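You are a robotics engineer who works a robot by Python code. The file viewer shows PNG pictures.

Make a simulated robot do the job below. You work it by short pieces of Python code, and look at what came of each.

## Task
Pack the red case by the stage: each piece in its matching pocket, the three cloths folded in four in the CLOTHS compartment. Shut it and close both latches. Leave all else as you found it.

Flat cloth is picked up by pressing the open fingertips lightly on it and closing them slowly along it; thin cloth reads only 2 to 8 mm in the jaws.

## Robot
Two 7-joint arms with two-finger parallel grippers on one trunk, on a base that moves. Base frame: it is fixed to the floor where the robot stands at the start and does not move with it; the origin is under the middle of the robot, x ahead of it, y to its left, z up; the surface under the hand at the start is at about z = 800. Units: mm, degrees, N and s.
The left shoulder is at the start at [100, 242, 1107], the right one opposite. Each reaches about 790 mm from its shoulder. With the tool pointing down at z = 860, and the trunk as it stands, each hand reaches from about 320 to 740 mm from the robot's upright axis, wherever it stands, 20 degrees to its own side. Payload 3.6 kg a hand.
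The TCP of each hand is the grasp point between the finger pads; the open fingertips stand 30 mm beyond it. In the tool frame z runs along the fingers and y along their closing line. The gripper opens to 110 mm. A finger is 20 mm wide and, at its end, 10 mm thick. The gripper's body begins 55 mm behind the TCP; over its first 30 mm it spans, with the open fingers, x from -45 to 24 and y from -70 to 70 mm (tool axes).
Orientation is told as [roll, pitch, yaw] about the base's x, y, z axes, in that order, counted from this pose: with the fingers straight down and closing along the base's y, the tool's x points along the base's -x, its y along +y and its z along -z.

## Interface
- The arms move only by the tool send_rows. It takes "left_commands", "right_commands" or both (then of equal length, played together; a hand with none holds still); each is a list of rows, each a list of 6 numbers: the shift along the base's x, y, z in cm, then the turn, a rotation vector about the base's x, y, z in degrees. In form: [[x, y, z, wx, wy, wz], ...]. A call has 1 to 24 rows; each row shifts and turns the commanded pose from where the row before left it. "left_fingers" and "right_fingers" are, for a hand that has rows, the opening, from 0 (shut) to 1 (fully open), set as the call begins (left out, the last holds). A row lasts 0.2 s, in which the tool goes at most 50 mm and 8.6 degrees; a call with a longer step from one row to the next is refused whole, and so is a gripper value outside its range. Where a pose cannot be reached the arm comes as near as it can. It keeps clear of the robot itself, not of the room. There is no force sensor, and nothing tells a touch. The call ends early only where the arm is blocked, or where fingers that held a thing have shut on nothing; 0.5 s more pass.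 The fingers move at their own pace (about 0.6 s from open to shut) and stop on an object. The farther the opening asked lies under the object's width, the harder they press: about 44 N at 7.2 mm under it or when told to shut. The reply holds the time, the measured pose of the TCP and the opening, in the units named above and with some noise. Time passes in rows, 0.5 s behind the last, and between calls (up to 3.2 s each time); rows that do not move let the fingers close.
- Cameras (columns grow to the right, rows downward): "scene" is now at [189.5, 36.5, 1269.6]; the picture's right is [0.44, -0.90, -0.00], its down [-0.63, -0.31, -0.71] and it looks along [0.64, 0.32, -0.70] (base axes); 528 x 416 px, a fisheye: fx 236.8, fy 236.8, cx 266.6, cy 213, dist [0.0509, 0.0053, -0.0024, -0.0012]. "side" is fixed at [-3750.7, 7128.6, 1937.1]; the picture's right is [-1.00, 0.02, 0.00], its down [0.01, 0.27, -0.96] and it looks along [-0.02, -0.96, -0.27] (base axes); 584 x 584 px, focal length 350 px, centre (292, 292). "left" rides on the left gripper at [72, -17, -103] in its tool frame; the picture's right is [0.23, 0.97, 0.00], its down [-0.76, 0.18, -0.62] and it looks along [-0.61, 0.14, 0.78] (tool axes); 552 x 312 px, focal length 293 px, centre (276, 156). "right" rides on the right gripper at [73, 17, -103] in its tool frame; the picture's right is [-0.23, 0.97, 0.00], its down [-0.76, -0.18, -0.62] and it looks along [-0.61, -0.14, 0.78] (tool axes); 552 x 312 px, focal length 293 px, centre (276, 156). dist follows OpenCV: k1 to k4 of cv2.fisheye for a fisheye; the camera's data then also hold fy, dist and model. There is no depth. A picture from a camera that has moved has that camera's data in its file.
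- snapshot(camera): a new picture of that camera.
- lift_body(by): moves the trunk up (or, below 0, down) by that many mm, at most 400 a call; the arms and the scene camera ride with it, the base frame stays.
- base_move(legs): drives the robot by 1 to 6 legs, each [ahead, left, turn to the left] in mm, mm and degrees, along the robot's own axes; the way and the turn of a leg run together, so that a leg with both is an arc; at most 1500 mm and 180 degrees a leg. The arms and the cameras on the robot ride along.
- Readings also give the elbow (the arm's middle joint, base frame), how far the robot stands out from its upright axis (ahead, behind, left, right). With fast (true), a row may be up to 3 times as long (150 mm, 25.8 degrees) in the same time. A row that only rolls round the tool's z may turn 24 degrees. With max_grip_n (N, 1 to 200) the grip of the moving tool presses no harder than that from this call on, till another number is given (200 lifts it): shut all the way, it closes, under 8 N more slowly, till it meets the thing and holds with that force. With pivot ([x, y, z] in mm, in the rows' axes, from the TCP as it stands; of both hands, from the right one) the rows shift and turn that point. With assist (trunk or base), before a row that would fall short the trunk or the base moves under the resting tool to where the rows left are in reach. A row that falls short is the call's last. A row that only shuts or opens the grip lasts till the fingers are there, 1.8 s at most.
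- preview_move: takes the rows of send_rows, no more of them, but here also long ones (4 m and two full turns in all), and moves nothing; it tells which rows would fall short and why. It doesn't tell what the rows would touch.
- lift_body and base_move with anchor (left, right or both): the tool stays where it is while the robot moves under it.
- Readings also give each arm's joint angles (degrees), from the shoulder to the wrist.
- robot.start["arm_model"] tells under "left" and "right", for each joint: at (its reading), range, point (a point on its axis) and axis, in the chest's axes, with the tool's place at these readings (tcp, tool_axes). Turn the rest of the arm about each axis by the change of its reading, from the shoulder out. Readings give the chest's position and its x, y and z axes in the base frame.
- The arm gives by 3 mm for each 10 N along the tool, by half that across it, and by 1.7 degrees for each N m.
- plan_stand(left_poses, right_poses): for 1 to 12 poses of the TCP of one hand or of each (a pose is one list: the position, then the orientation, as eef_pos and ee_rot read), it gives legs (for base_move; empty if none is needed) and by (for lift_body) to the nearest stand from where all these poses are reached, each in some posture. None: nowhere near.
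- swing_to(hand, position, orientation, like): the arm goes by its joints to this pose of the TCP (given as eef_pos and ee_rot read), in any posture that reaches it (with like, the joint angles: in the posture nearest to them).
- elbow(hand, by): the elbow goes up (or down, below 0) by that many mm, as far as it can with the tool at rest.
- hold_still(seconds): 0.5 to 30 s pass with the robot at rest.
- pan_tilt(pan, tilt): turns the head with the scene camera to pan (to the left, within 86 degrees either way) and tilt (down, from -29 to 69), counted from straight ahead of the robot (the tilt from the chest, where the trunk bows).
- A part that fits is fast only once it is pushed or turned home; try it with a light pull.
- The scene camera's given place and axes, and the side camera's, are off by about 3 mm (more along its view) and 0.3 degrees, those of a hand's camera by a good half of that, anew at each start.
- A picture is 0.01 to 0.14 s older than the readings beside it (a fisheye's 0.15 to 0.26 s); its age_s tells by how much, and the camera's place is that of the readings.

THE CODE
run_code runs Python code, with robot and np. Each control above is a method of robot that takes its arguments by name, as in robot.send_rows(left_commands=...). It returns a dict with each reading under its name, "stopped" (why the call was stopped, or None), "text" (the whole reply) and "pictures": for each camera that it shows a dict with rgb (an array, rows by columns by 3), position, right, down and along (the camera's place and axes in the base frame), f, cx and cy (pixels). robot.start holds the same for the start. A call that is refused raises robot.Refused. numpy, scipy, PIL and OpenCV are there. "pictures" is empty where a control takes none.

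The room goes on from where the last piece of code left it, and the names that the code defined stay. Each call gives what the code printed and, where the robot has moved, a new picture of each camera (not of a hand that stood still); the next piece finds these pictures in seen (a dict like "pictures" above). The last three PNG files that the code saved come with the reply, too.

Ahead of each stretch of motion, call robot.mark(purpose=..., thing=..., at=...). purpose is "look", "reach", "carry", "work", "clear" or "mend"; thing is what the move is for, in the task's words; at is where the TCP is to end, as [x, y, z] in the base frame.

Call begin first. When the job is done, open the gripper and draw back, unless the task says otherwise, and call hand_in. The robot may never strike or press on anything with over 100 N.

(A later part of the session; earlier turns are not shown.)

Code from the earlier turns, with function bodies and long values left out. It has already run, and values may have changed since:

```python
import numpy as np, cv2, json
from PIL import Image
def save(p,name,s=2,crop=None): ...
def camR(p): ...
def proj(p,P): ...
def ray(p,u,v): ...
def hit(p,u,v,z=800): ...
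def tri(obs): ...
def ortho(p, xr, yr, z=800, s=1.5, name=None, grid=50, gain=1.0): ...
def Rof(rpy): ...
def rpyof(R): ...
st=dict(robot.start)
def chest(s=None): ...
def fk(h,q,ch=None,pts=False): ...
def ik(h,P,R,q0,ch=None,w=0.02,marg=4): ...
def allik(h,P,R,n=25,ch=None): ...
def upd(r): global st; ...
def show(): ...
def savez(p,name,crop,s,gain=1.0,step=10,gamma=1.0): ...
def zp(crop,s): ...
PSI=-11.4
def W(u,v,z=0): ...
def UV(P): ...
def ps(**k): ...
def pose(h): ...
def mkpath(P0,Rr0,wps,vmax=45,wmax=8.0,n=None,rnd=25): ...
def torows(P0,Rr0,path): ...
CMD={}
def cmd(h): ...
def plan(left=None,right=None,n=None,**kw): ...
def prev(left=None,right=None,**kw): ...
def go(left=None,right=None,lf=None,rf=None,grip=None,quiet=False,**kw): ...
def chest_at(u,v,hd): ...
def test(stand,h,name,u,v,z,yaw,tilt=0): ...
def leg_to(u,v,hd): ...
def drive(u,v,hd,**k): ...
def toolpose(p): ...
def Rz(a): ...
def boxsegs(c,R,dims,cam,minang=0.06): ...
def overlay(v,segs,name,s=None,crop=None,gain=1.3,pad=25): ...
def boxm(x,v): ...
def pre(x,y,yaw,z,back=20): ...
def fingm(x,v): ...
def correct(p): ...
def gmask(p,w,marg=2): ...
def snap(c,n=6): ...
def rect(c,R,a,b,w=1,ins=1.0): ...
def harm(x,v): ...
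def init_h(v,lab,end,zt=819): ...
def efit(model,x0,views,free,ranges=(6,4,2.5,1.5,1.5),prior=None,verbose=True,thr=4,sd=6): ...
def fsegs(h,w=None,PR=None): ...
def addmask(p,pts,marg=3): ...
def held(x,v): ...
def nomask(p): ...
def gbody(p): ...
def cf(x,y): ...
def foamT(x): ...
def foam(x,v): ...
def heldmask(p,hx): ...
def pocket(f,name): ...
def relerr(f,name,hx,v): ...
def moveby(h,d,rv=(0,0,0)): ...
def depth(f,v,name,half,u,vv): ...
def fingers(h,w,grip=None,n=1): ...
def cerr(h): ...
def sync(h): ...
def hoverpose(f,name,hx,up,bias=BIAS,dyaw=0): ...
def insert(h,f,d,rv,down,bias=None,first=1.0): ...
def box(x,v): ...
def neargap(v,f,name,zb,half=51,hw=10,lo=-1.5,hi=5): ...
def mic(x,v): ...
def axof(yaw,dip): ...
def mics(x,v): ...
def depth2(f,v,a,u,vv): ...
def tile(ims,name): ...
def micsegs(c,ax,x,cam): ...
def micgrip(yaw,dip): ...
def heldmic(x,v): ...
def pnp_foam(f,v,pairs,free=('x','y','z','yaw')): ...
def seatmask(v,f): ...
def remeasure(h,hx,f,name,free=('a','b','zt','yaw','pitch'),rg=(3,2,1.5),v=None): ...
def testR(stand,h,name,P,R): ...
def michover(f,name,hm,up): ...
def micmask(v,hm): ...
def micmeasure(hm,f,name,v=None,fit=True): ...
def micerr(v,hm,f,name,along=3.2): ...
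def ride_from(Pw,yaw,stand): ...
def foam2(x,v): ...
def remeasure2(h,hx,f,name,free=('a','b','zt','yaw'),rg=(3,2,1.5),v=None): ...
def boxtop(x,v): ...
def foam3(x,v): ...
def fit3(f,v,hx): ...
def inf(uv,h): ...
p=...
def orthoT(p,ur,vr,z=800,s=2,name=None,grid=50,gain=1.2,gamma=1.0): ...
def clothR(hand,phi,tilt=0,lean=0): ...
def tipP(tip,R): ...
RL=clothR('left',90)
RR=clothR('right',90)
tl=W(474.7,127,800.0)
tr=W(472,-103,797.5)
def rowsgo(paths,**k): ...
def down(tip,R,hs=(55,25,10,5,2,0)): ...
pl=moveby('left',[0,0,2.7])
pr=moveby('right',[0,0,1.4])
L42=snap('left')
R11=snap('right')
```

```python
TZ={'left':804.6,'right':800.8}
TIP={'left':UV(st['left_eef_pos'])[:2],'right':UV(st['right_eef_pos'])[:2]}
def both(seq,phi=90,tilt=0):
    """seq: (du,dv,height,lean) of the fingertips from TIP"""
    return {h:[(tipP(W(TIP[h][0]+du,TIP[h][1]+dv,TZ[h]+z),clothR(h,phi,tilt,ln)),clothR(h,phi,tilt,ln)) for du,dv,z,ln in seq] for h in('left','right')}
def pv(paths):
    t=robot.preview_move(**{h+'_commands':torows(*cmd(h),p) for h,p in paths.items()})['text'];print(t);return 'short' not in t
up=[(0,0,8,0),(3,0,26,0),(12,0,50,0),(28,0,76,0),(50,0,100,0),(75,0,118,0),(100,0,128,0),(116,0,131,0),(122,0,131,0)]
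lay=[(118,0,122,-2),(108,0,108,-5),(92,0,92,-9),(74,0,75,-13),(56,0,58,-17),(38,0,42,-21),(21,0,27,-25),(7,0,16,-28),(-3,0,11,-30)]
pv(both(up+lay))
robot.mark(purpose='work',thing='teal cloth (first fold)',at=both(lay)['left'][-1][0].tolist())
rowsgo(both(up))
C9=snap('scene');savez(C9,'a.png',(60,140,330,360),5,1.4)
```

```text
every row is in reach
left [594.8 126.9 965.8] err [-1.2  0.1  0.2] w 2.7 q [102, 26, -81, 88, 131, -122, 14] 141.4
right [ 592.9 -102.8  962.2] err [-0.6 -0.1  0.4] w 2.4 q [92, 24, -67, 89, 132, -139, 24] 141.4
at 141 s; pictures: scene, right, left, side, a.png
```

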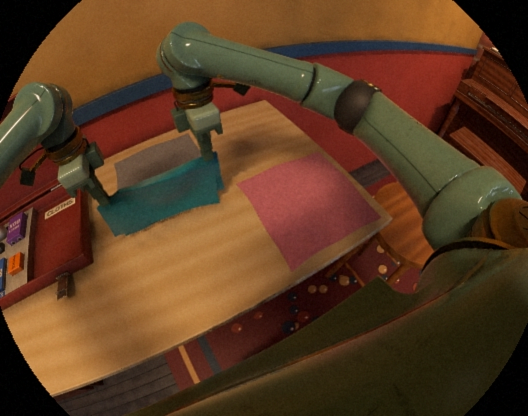

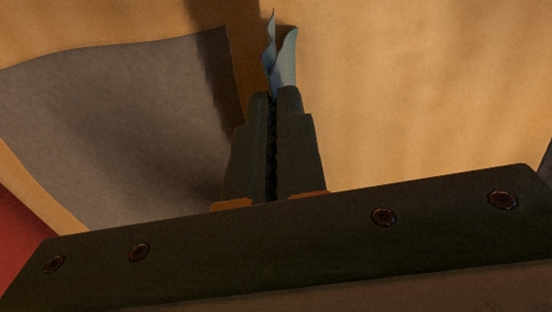

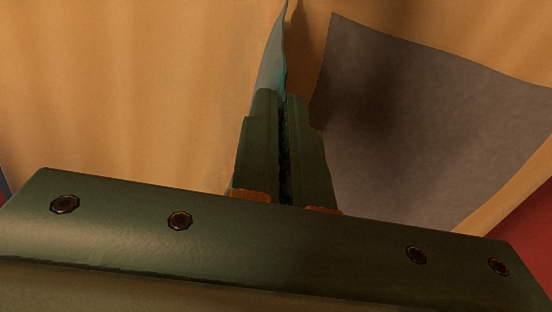

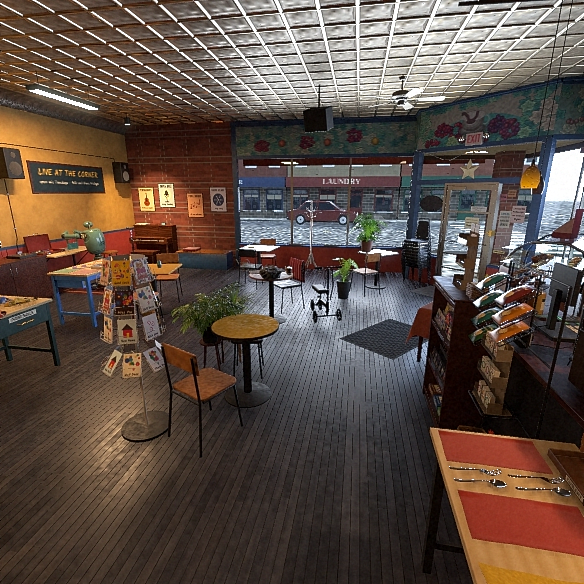

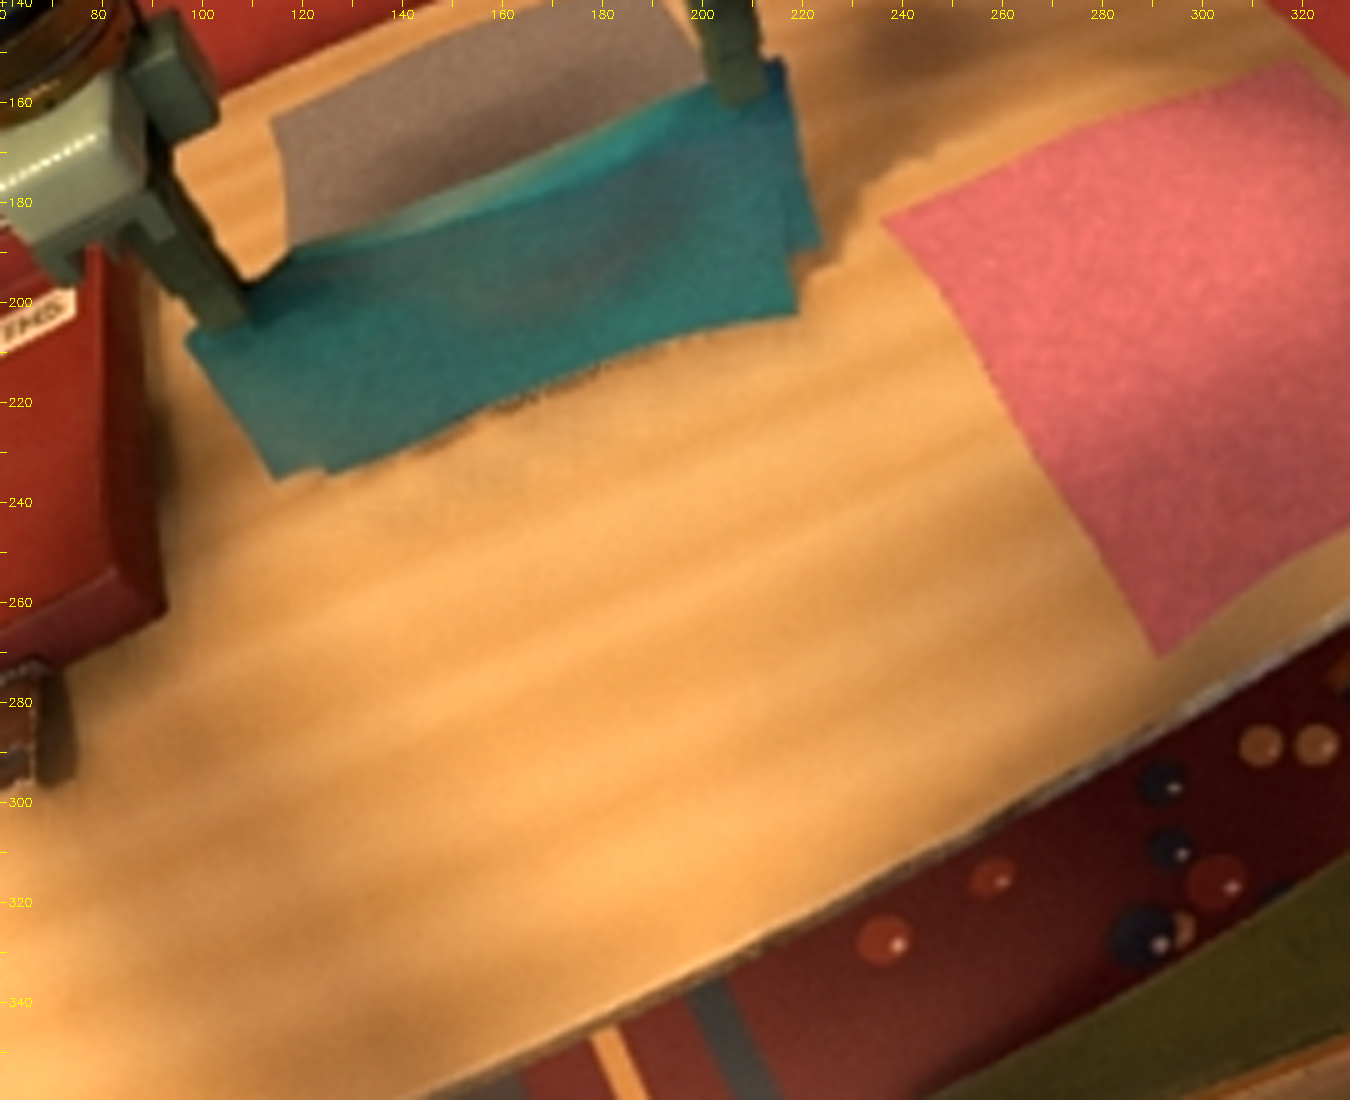

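```python
import inspect
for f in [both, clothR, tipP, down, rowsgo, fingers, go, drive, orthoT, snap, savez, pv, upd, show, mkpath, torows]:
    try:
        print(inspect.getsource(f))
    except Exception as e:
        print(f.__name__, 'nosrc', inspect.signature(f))
print(lay, TIP, TZ)
p=snap('scene'); savez(p,'sc.png',None,2,1.0)
```

```text
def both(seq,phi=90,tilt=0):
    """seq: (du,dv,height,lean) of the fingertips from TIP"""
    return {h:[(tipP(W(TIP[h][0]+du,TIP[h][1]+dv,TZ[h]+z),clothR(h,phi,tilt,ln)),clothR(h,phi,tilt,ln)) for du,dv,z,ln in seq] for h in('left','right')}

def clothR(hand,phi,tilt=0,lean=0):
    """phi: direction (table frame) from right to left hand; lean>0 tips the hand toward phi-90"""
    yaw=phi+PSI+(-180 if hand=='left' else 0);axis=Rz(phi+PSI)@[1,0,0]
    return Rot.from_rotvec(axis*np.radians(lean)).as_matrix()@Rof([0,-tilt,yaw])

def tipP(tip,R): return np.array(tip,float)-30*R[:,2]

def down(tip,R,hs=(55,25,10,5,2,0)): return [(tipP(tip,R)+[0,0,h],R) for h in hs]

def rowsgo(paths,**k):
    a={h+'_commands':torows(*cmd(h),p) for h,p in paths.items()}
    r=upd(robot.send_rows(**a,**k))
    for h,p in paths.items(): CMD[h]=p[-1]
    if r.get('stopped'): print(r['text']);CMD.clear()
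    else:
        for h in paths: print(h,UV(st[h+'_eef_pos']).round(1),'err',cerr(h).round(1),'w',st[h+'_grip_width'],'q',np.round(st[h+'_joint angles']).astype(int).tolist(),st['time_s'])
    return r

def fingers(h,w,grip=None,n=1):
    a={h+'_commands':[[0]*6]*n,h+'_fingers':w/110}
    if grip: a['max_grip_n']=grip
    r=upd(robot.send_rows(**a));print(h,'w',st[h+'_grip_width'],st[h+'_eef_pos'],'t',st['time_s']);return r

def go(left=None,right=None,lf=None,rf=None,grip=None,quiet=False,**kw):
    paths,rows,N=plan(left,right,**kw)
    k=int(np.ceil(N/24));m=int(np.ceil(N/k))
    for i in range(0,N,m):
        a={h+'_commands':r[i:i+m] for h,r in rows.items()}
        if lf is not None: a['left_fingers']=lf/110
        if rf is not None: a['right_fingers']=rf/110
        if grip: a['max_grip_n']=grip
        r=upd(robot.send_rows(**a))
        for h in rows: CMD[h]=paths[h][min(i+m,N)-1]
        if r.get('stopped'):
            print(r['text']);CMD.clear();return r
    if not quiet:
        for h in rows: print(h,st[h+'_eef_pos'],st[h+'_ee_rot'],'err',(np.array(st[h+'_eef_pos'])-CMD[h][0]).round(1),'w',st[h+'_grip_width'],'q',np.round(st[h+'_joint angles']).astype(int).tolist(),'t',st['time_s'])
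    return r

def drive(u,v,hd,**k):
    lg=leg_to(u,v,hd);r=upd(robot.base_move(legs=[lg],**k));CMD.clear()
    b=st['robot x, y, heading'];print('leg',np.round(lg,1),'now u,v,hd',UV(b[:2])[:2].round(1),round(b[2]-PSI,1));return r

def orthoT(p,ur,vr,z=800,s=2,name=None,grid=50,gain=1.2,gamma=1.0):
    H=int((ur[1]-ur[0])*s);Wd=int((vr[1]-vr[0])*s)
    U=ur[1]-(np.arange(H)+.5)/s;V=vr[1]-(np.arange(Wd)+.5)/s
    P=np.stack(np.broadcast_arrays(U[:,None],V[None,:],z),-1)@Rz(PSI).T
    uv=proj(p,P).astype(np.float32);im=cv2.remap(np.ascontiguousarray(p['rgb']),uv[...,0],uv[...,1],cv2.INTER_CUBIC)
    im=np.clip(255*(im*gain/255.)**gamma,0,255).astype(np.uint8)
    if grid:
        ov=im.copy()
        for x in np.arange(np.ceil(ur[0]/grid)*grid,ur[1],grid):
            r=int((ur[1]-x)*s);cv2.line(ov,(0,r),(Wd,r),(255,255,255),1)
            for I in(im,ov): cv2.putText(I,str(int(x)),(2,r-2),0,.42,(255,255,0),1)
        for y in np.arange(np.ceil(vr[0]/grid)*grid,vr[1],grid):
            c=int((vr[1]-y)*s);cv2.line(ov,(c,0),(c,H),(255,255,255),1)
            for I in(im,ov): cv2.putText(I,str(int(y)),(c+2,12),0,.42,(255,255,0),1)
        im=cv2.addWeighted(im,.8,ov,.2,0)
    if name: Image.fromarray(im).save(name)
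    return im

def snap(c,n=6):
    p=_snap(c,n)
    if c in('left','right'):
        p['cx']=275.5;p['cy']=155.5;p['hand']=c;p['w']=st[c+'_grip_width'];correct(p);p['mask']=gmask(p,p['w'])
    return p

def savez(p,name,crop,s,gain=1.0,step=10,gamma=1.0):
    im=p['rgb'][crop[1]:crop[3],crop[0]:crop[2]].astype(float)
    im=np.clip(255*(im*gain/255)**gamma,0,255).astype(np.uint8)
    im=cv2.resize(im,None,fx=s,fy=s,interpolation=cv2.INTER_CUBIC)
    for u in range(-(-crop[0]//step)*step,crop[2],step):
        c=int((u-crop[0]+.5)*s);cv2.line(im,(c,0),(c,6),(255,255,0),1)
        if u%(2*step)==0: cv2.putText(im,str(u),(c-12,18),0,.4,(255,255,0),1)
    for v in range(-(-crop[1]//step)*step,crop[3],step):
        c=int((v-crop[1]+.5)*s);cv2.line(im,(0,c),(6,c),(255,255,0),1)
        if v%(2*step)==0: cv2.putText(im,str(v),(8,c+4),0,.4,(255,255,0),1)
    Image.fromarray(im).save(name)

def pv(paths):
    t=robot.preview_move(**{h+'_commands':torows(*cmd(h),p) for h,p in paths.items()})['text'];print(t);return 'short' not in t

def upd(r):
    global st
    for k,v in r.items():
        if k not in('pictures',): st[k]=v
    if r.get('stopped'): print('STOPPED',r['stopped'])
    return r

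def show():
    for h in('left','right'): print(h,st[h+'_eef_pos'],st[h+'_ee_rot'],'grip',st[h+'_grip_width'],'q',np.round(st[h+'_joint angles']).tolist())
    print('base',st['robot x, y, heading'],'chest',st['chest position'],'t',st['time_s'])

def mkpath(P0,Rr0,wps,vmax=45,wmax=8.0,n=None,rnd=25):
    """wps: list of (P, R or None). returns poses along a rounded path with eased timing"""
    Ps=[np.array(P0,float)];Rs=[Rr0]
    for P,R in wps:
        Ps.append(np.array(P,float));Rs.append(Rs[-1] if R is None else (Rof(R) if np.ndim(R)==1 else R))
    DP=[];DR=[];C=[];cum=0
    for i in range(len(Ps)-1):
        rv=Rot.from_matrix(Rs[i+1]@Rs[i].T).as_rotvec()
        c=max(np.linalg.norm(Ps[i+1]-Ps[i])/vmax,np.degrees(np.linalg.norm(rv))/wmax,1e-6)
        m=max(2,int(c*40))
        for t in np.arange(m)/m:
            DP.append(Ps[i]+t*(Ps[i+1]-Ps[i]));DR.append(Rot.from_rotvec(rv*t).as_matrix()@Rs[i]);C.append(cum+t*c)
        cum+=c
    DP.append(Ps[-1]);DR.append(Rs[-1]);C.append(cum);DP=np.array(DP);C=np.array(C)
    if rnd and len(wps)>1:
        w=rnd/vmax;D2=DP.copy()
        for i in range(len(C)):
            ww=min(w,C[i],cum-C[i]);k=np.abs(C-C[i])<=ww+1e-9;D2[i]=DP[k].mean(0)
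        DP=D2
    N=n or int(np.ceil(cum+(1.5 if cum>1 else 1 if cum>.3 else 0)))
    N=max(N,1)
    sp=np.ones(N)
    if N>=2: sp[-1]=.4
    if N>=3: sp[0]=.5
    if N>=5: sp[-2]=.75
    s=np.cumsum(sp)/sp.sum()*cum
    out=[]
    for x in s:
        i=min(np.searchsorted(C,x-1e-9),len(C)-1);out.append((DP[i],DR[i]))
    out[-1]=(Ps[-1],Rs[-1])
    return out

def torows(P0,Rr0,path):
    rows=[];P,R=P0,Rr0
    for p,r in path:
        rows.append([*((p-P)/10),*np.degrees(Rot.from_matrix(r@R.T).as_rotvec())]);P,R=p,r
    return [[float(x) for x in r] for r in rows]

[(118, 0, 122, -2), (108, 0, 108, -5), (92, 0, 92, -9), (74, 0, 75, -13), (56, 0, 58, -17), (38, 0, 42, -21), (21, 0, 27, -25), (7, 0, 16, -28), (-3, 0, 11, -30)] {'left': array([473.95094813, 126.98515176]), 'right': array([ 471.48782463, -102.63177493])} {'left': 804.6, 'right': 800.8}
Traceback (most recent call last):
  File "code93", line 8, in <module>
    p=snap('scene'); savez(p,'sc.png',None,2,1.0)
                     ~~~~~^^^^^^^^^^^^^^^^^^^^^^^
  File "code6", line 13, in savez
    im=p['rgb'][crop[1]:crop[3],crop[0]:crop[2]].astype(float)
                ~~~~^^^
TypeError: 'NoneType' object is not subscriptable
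at 142 s; pictures: none, as the robot has not moved
```

```python
p=snap('scene'); savez(p,'sc.png',(0,0,528,416),2,1.0,step=20)
show()
```

```text
left [608.1, 6.8, 965.8] [0.1, -0.1, -101.7] grip 2.7 q [102.0, 26.0, -81.0, 88.0, 131.0, -122.0, 14.0]
right [560.9, -218.0, 962.2] [-0.1, 0.0, 78.6] grip 2.4 q [92.0, 24.0, -67.0, 89.0, 132.0, -139.0, 24.0]
base [46.0, 14.1, -11.7] chest [124.8, -5.9, 1116.0] t 141.4
at 142 s; pictures: sc.png
```

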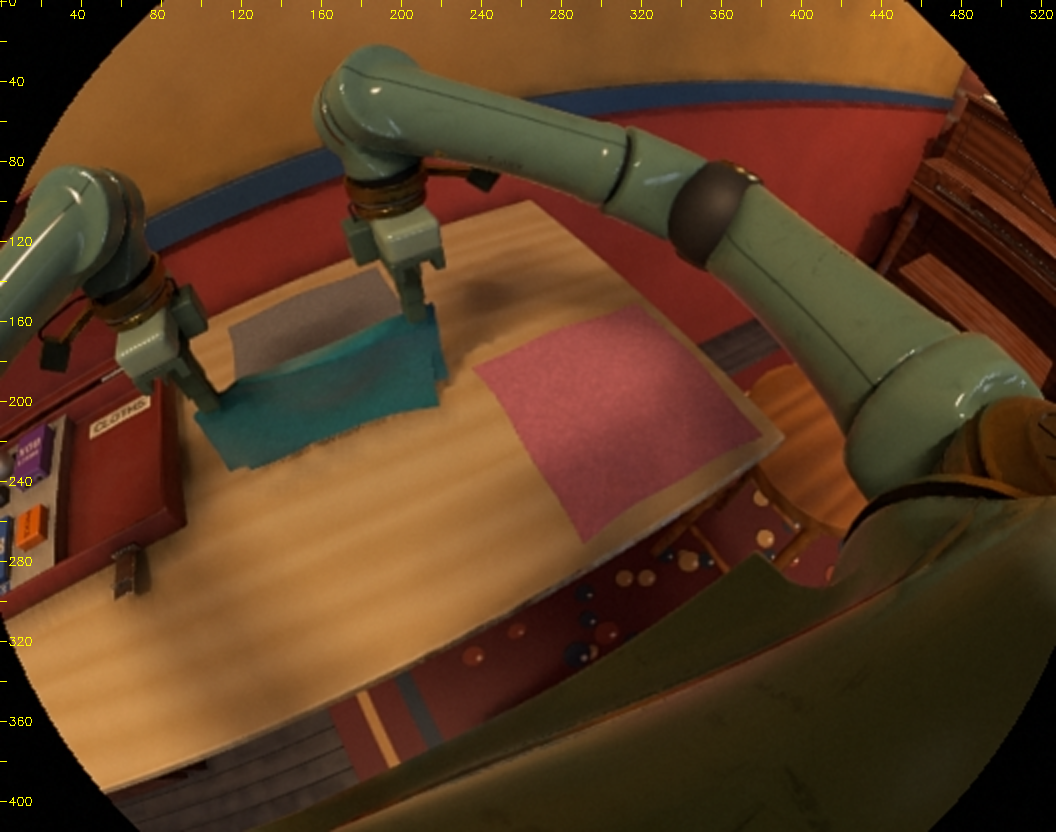

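```python
robot.mark(purpose='work',thing='teal cloth, first fold',at=[float(x) for x in W(470,12,840)])
r=rowsgo(both(lay))
S=snap('scene');Lp=snap('left');Rp=snap('right')
savez(S,'sc.png',(60,100,400,330),3,1.2,step=20)
Image.fromarray(np.vstack([cv2.resize(x['rgb'],None,fx=1.7,fy=1.7,interpolation=cv2.INTER_CUBIC) for x in (Lp,Rp)])).save('h.png')
```

```text
left [455.7 126.9 841.7] err [-0.3 -0.1  0.1] w 2.6 q [82, 35, -95, 136, 78, -120, 51] 144.6
right [ 453.4 -102.3  838.4] err [-0.1  0.3  0.6] w 2.4 q [61, 36, -75, 138, 76, -133, 43] 144.6
at 145 s; pictures: scene, right, left, side, sc.png, h.png
```

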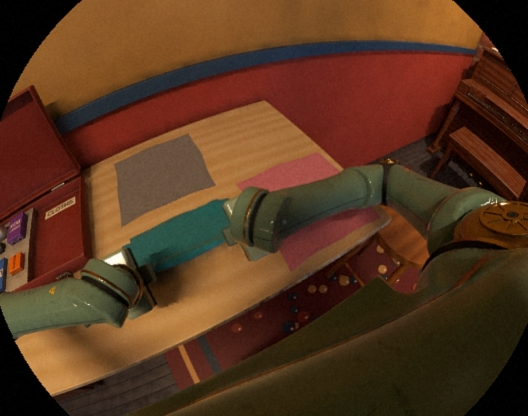

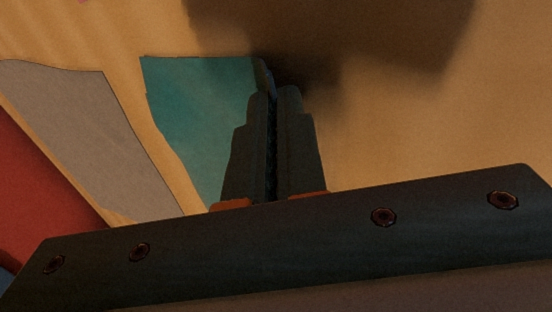

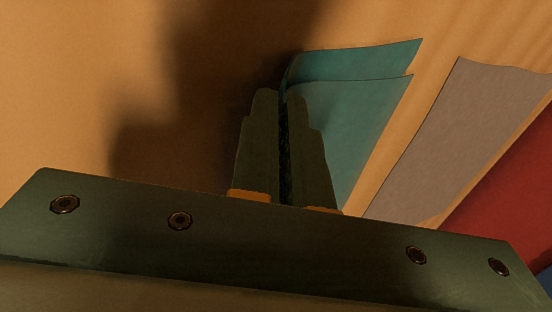

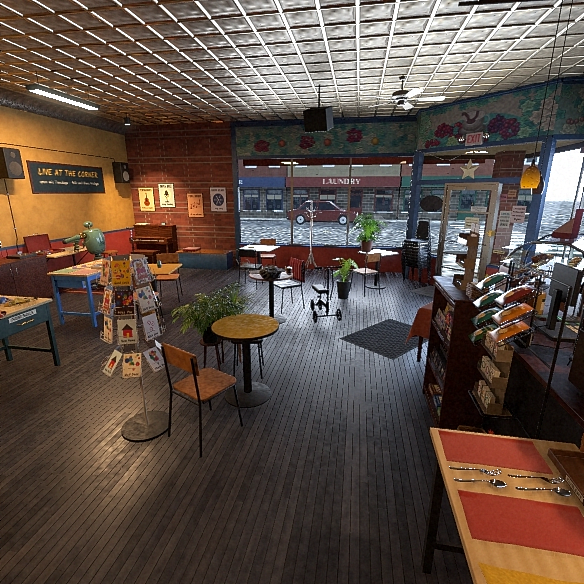

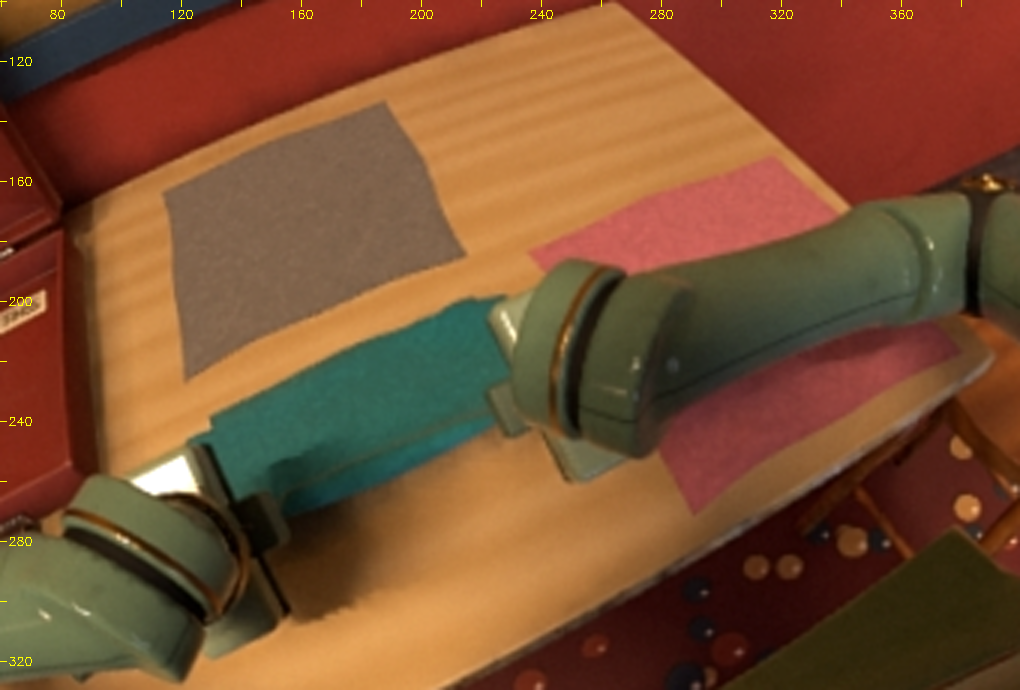

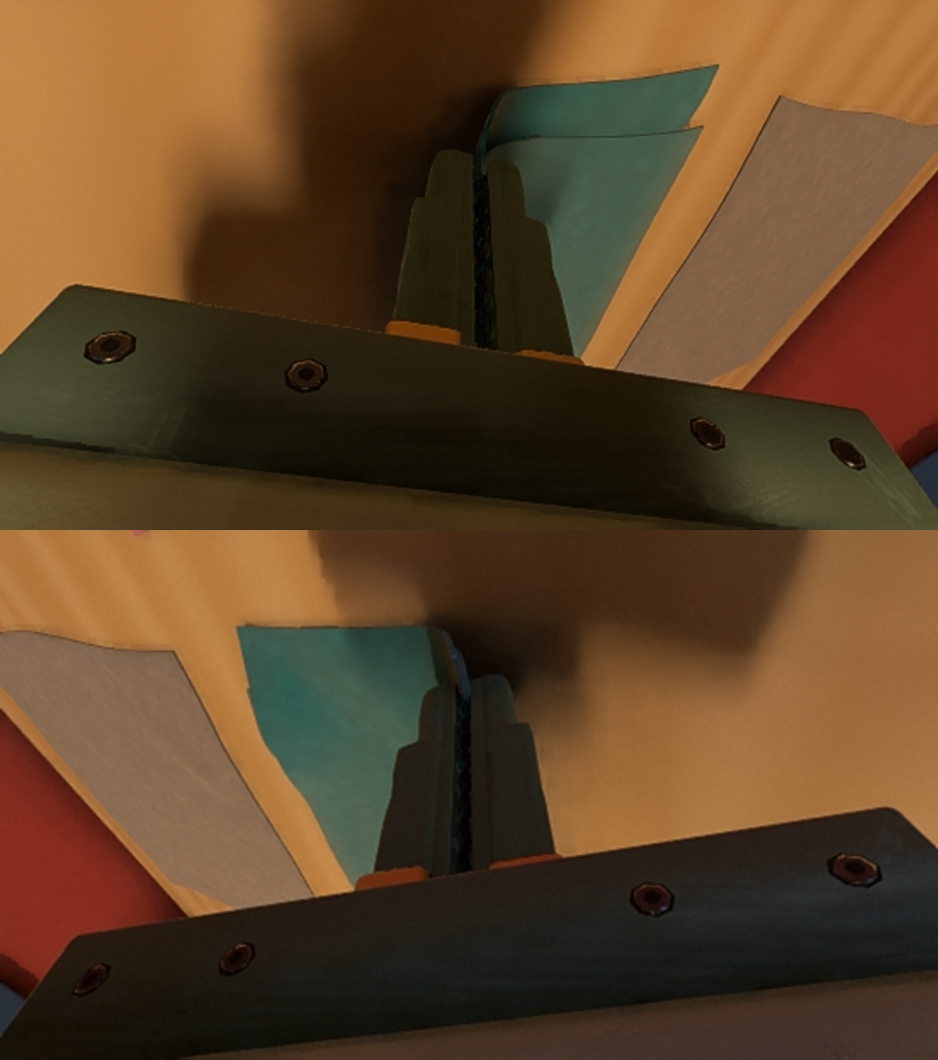

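```python
a=orthoT(Lp,(420,660),(-40,200),z=805,s=3.5,grid=20,gain=1.5)
b=orthoT(Rp,(420,660),(-190,50),z=802,s=3.5,grid=20,gain=1.5)
Image.fromarray(np.hstack([a,b])).save('h.png')
orthoT(S,(400,700),(-200,220),z=802,s=3,grid=20,name='sc.png')
```

```text
at 145 s; pictures: h.png, sc.png
```

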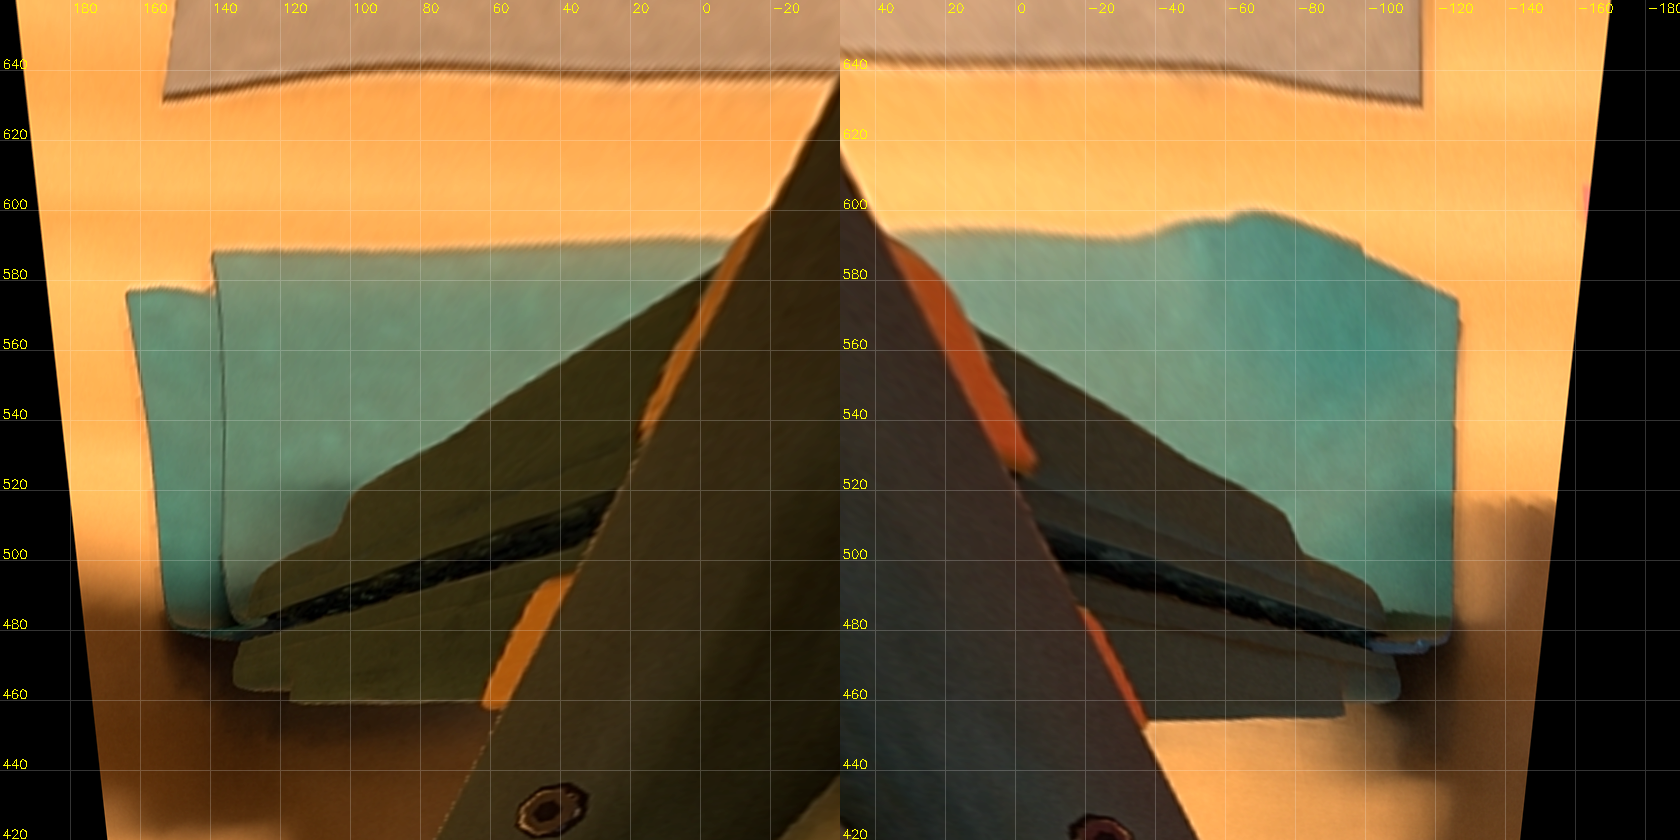

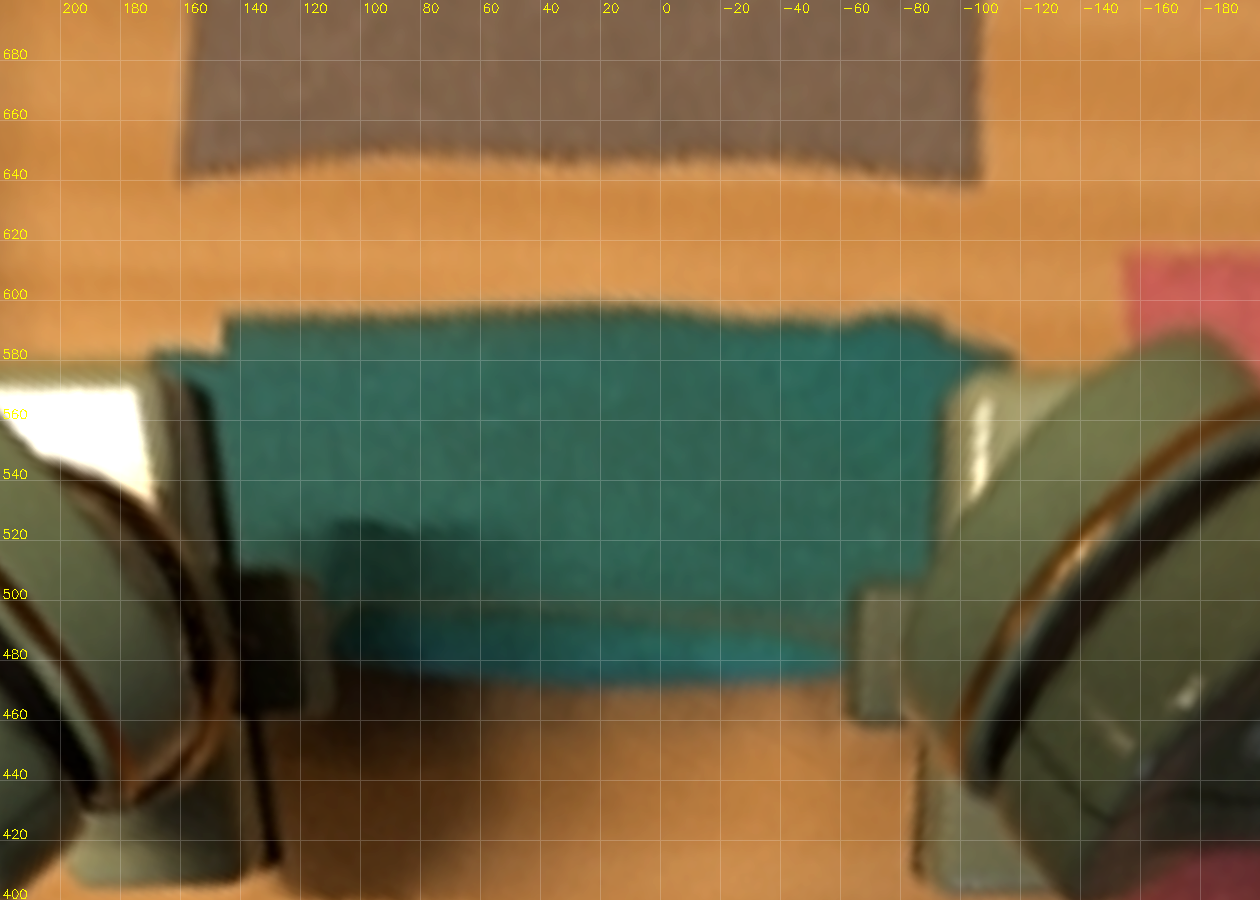

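```python
rel=both([(-5,0,13,-30),(-10,0,13,-30),(-22,0,12.5,-30),(-36,0,12.5,-30),(-48,0,16,-29),(-52,0,36,-24)])
pv(rel)
```

```text
right hand would fall short: row 5 (row 5: joint 4 at its end (1 is at the shoulder); short by 9.0 mm and 1.0 degrees; the last pose is in reach with the trunk moved by 50.0 mm; with assist the robot looks for a place from which the rows are in reach)
at 145 s; pictures: scene, side
```

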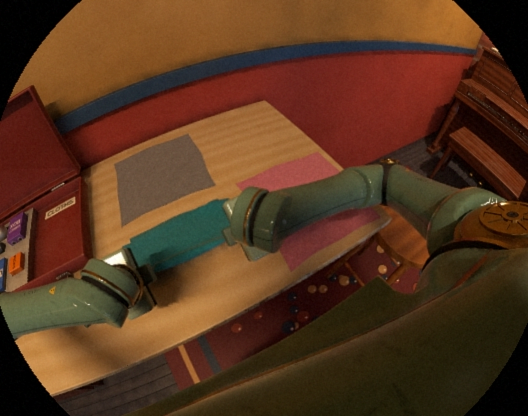

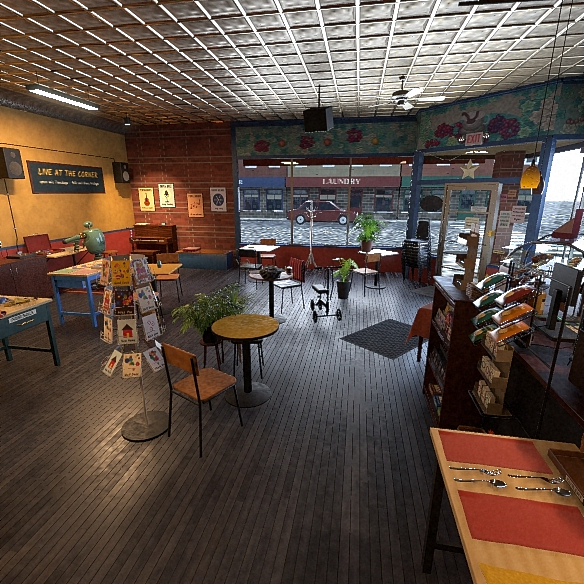

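```python
rel=both([(-5,0,13,-29),(-10,0,13,-27),(-22,0,12,-23),(-36,0,11,-19),(-48,0,14,-15),(-50,0,38,-10)])
pv(rel)
stand=(42,23,-0.3)
for h,u in(('left',570),('right',478)):
    R=clothR(h,0,11,0)
    for z in(804,890,980):
        testR(stand,h,f'z{z}',tipP(W(u,20,z),R),R)
print(clothR('left',0,11,0)[:,2],clothR('right',0,11,0)[:,2], Rz(-PSI)@clothR('left',0,11,0)[:,2])
```

```text
every row is in reach
(42, 23, -0.3) left z804 [  85.    4.  -78.   65.  120. -121.  -78.] 0.0 0.0
(42, 23, -0.3) left z890 [  92.    4.  -72.   68.  134. -135.  -66.] 0.0 0.0
(42, 23, -0.3) left z980 [ 103.    3.  -71.   65.  151. -146.  -56.] 0.0 0.0
(42, 23, -0.3) right z804 [  98.   13. -102.  110.  100.  -98.  130.] 0.0 0.0
(42, 23, -0.3) right z890 [ 117.   13. -104.  113.  115.  -92.  127.] 0.0 0.0
(42, 23, -0.3) right z980 [ 133.   13. -104.  110.  131.  -90.  119.] 0.0 0.0
[-0.18704456  0.0377148  -0.98162718] [ 0.18704456 -0.0377148  -0.98162718] [-1.90808995e-01 -6.34840704e-18 -9.81627183e-01]
at 145 s; pictures: scene, side
```

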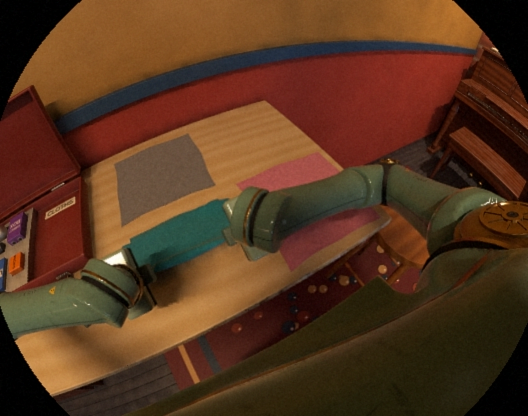

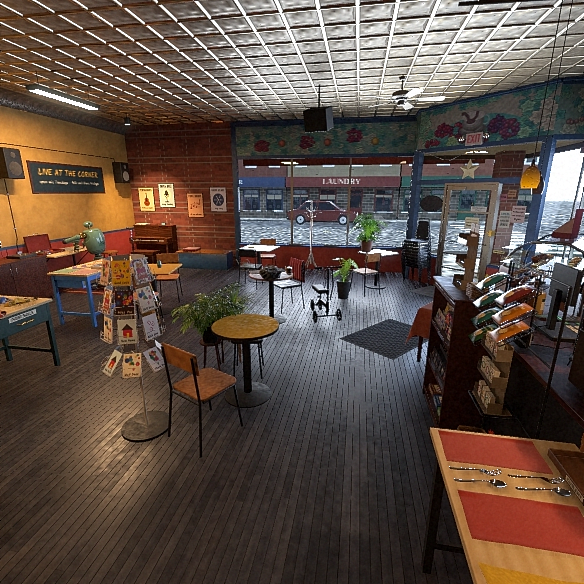

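```python
robot.mark(purpose='clear',thing='teal cloth, first fold',at=[float(x) for x in W(420,12,870)])
rel=both([(-4,0,13,-29),(-5,0,13,-28),(-10,0,13,-27),(-22,0,12,-23),(-36,0,11,-19),(-48,0,14,-15),(-50,0,42,-10),(-45,0,70,-4)])
r=rowsgo(rel,left_fingers=24/110,right_fingers=24/110)
S=snap('scene');Lp=snap('left');Rp=snap('right')
a=orthoT(Lp,(400,660),(-60,200),z=805,s=3.2,grid=20,gain=1.5)
b=orthoT(Rp,(400,660),(-190,70),z=802,s=3.2,grid=20,gain=1.5)
Image.fromarray(np.hstack([a,b])).save('h.png')
orthoT(S,(400,700),(-200,220),z=802,s=3,grid=20,name='sc.png')
```

```text
left [426.1 127.1 905.4] err [-0.7  0.3  0.9] w 23.6 q [95, 35, -86, 131, 120, -116, 44] 146.8
right [ 423.8 -102.8  901. ] err [-0.6 -0.   0.3] w 24.5 q [81, 35, -72, 132, 125, -134, 51] 146.8
at 147 s; pictures: scene, right, left, side, h.png, sc.png
```

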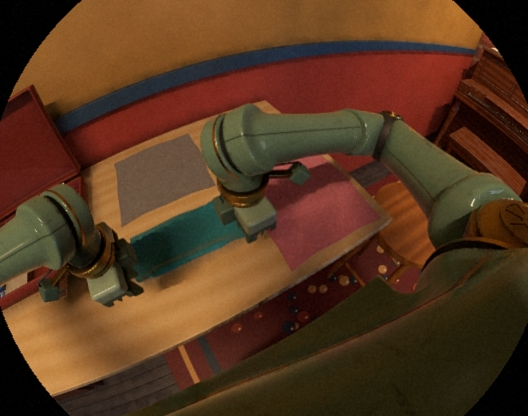

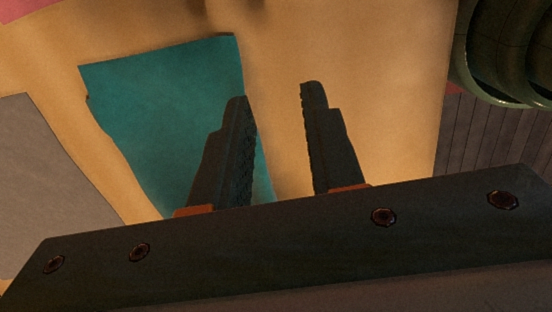

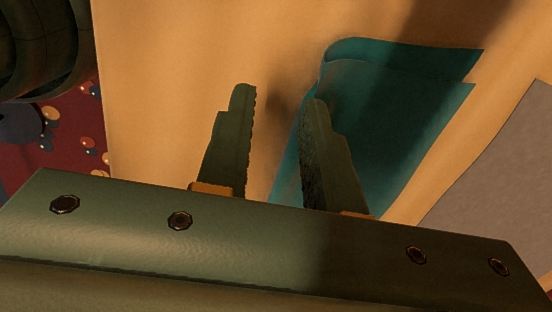

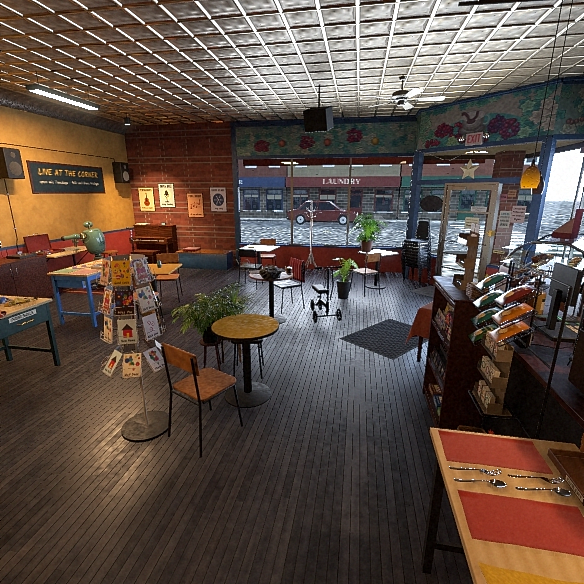

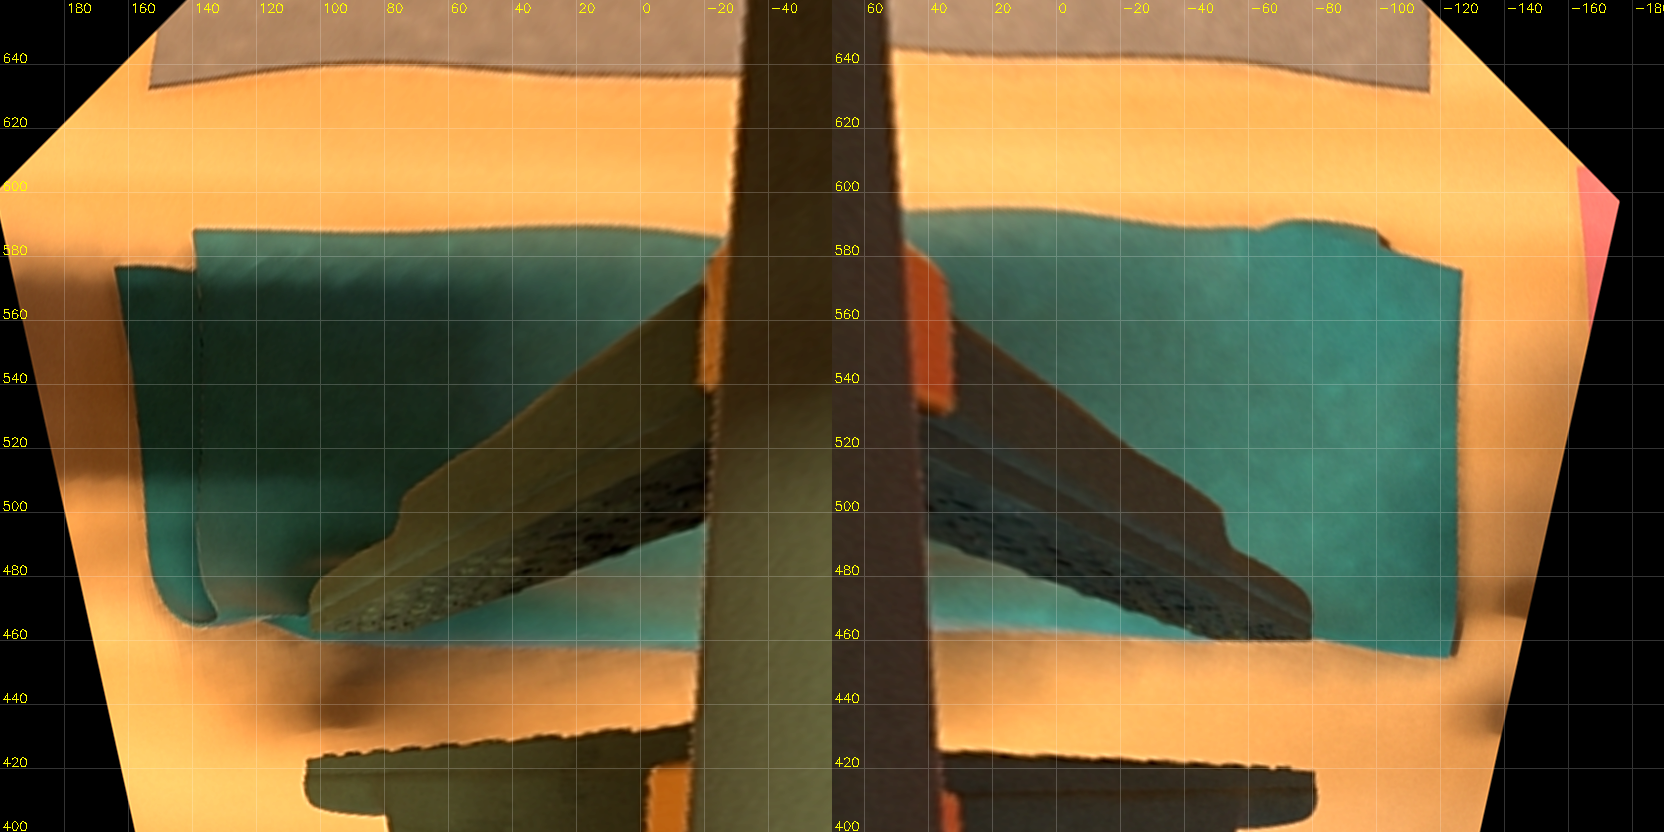

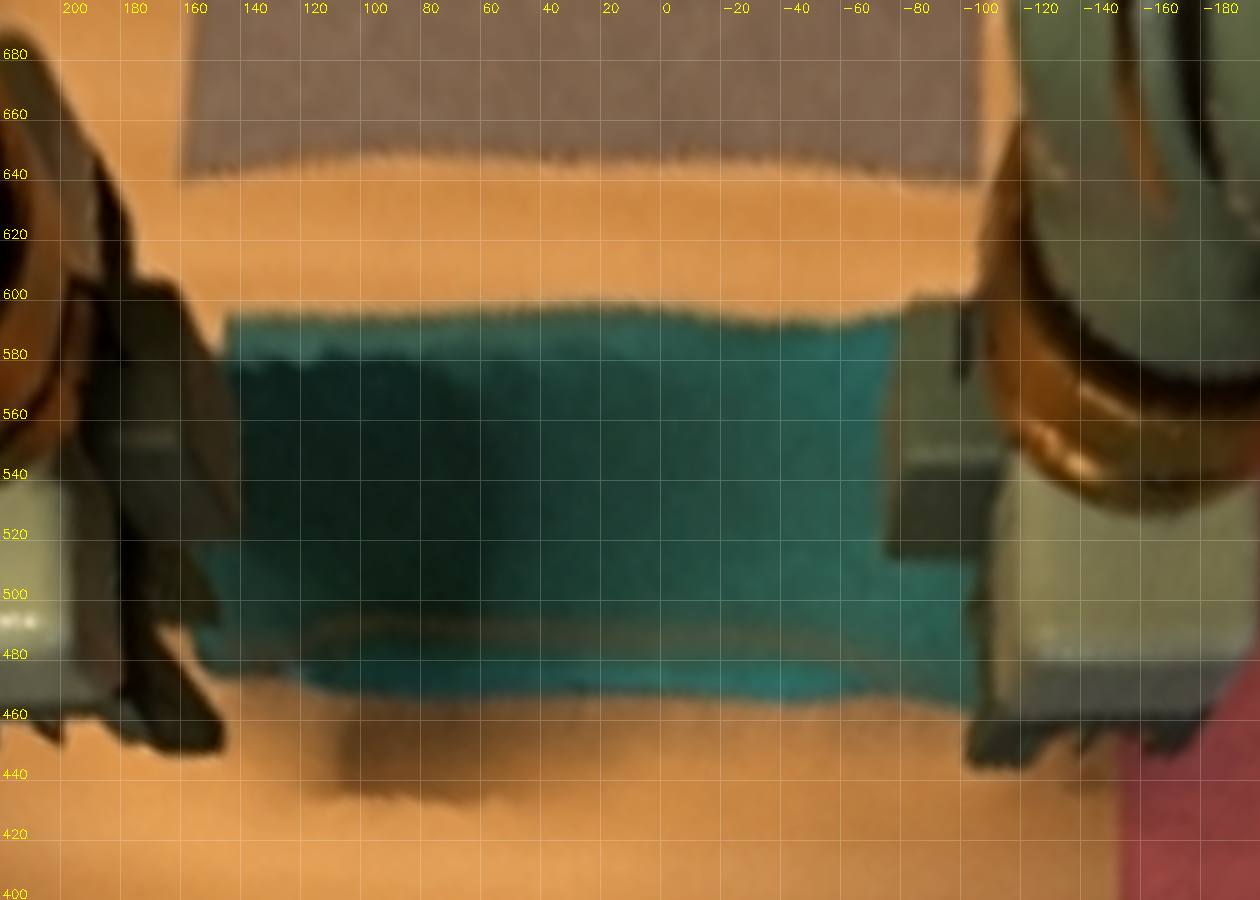

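```python
def pair(cu,cv,z,phi,half,tilt=0,lean=0,off=None):
    out={}
    for h,s in(('left',1),('right',-1)):
        R=clothR(h,phi,tilt,lean);o=np.zeros(3) if off is None else np.array(off[h],float)
        out[h]=(tipP(W(cu+s*half*np.cos(np.radians(phi))+o[0],cv+s*half*np.sin(np.radians(phi))+o[1],TZ[h]+z+o[2]),R),R)
    return out
def pairs(seq,off=None):
    L=[pair(*s,off=off) for s in seq];return {h:[l[h] for l in L] for h in('left','right')}
w=pairs([(460,13,78,60,100,3,0),(495,14,75,30,72,6,0),(526,15,62,0,43,8,0)])
t=prev(**w)
```

```text
13 every row is in reach
at 147 s; pictures: scene, side
```

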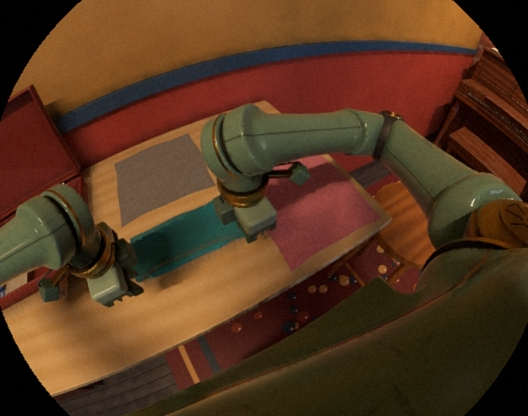

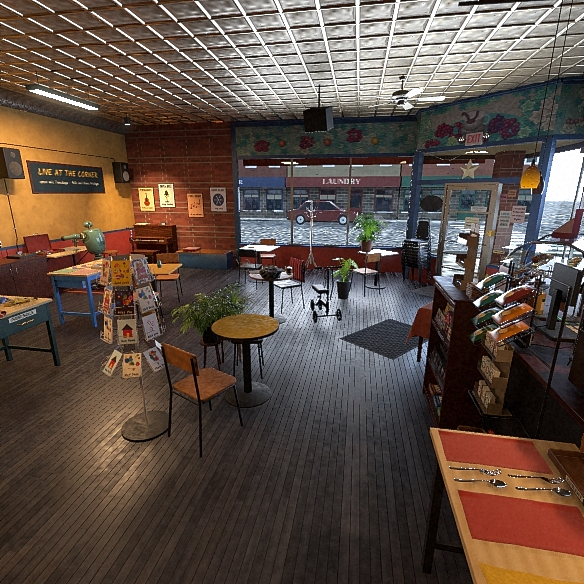

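```python
robot.mark(purpose='reach',thing='teal cloth, second fold',at=[float(x) for x in W(526,15,834)])
r=go(**w,lf=54,rf=54)
S=snap('scene');Lp=snap('left');Rp=snap('right')
a=orthoT(Lp,(430,630),(-150,190),z=805,s=3.2,grid=20,gain=1.5)
b=orthoT(Rp,(430,630),(-150,190),z=802,s=3.2,grid=20,gain=1.5)
Image.fromarray(np.vstack([a,b])).save('h.png')
```

```text
left [564.5, -98.3, 896.4] [0.1, -8.4, 168.7] err [-0.3  0.3  0.1] w 53.6 q [84, 3, -65, 72, 125, -140, -62] t 149.8
right [471.6, -79.6, 893.2] [-0.4, -7.9, -11.2] err [-0.7  0.3  0.7] w 54.4 q [94, 14, -87, 110, 113, -116, 133] t 149.8
at 150 s; pictures: scene, right, left, side, h.png
```

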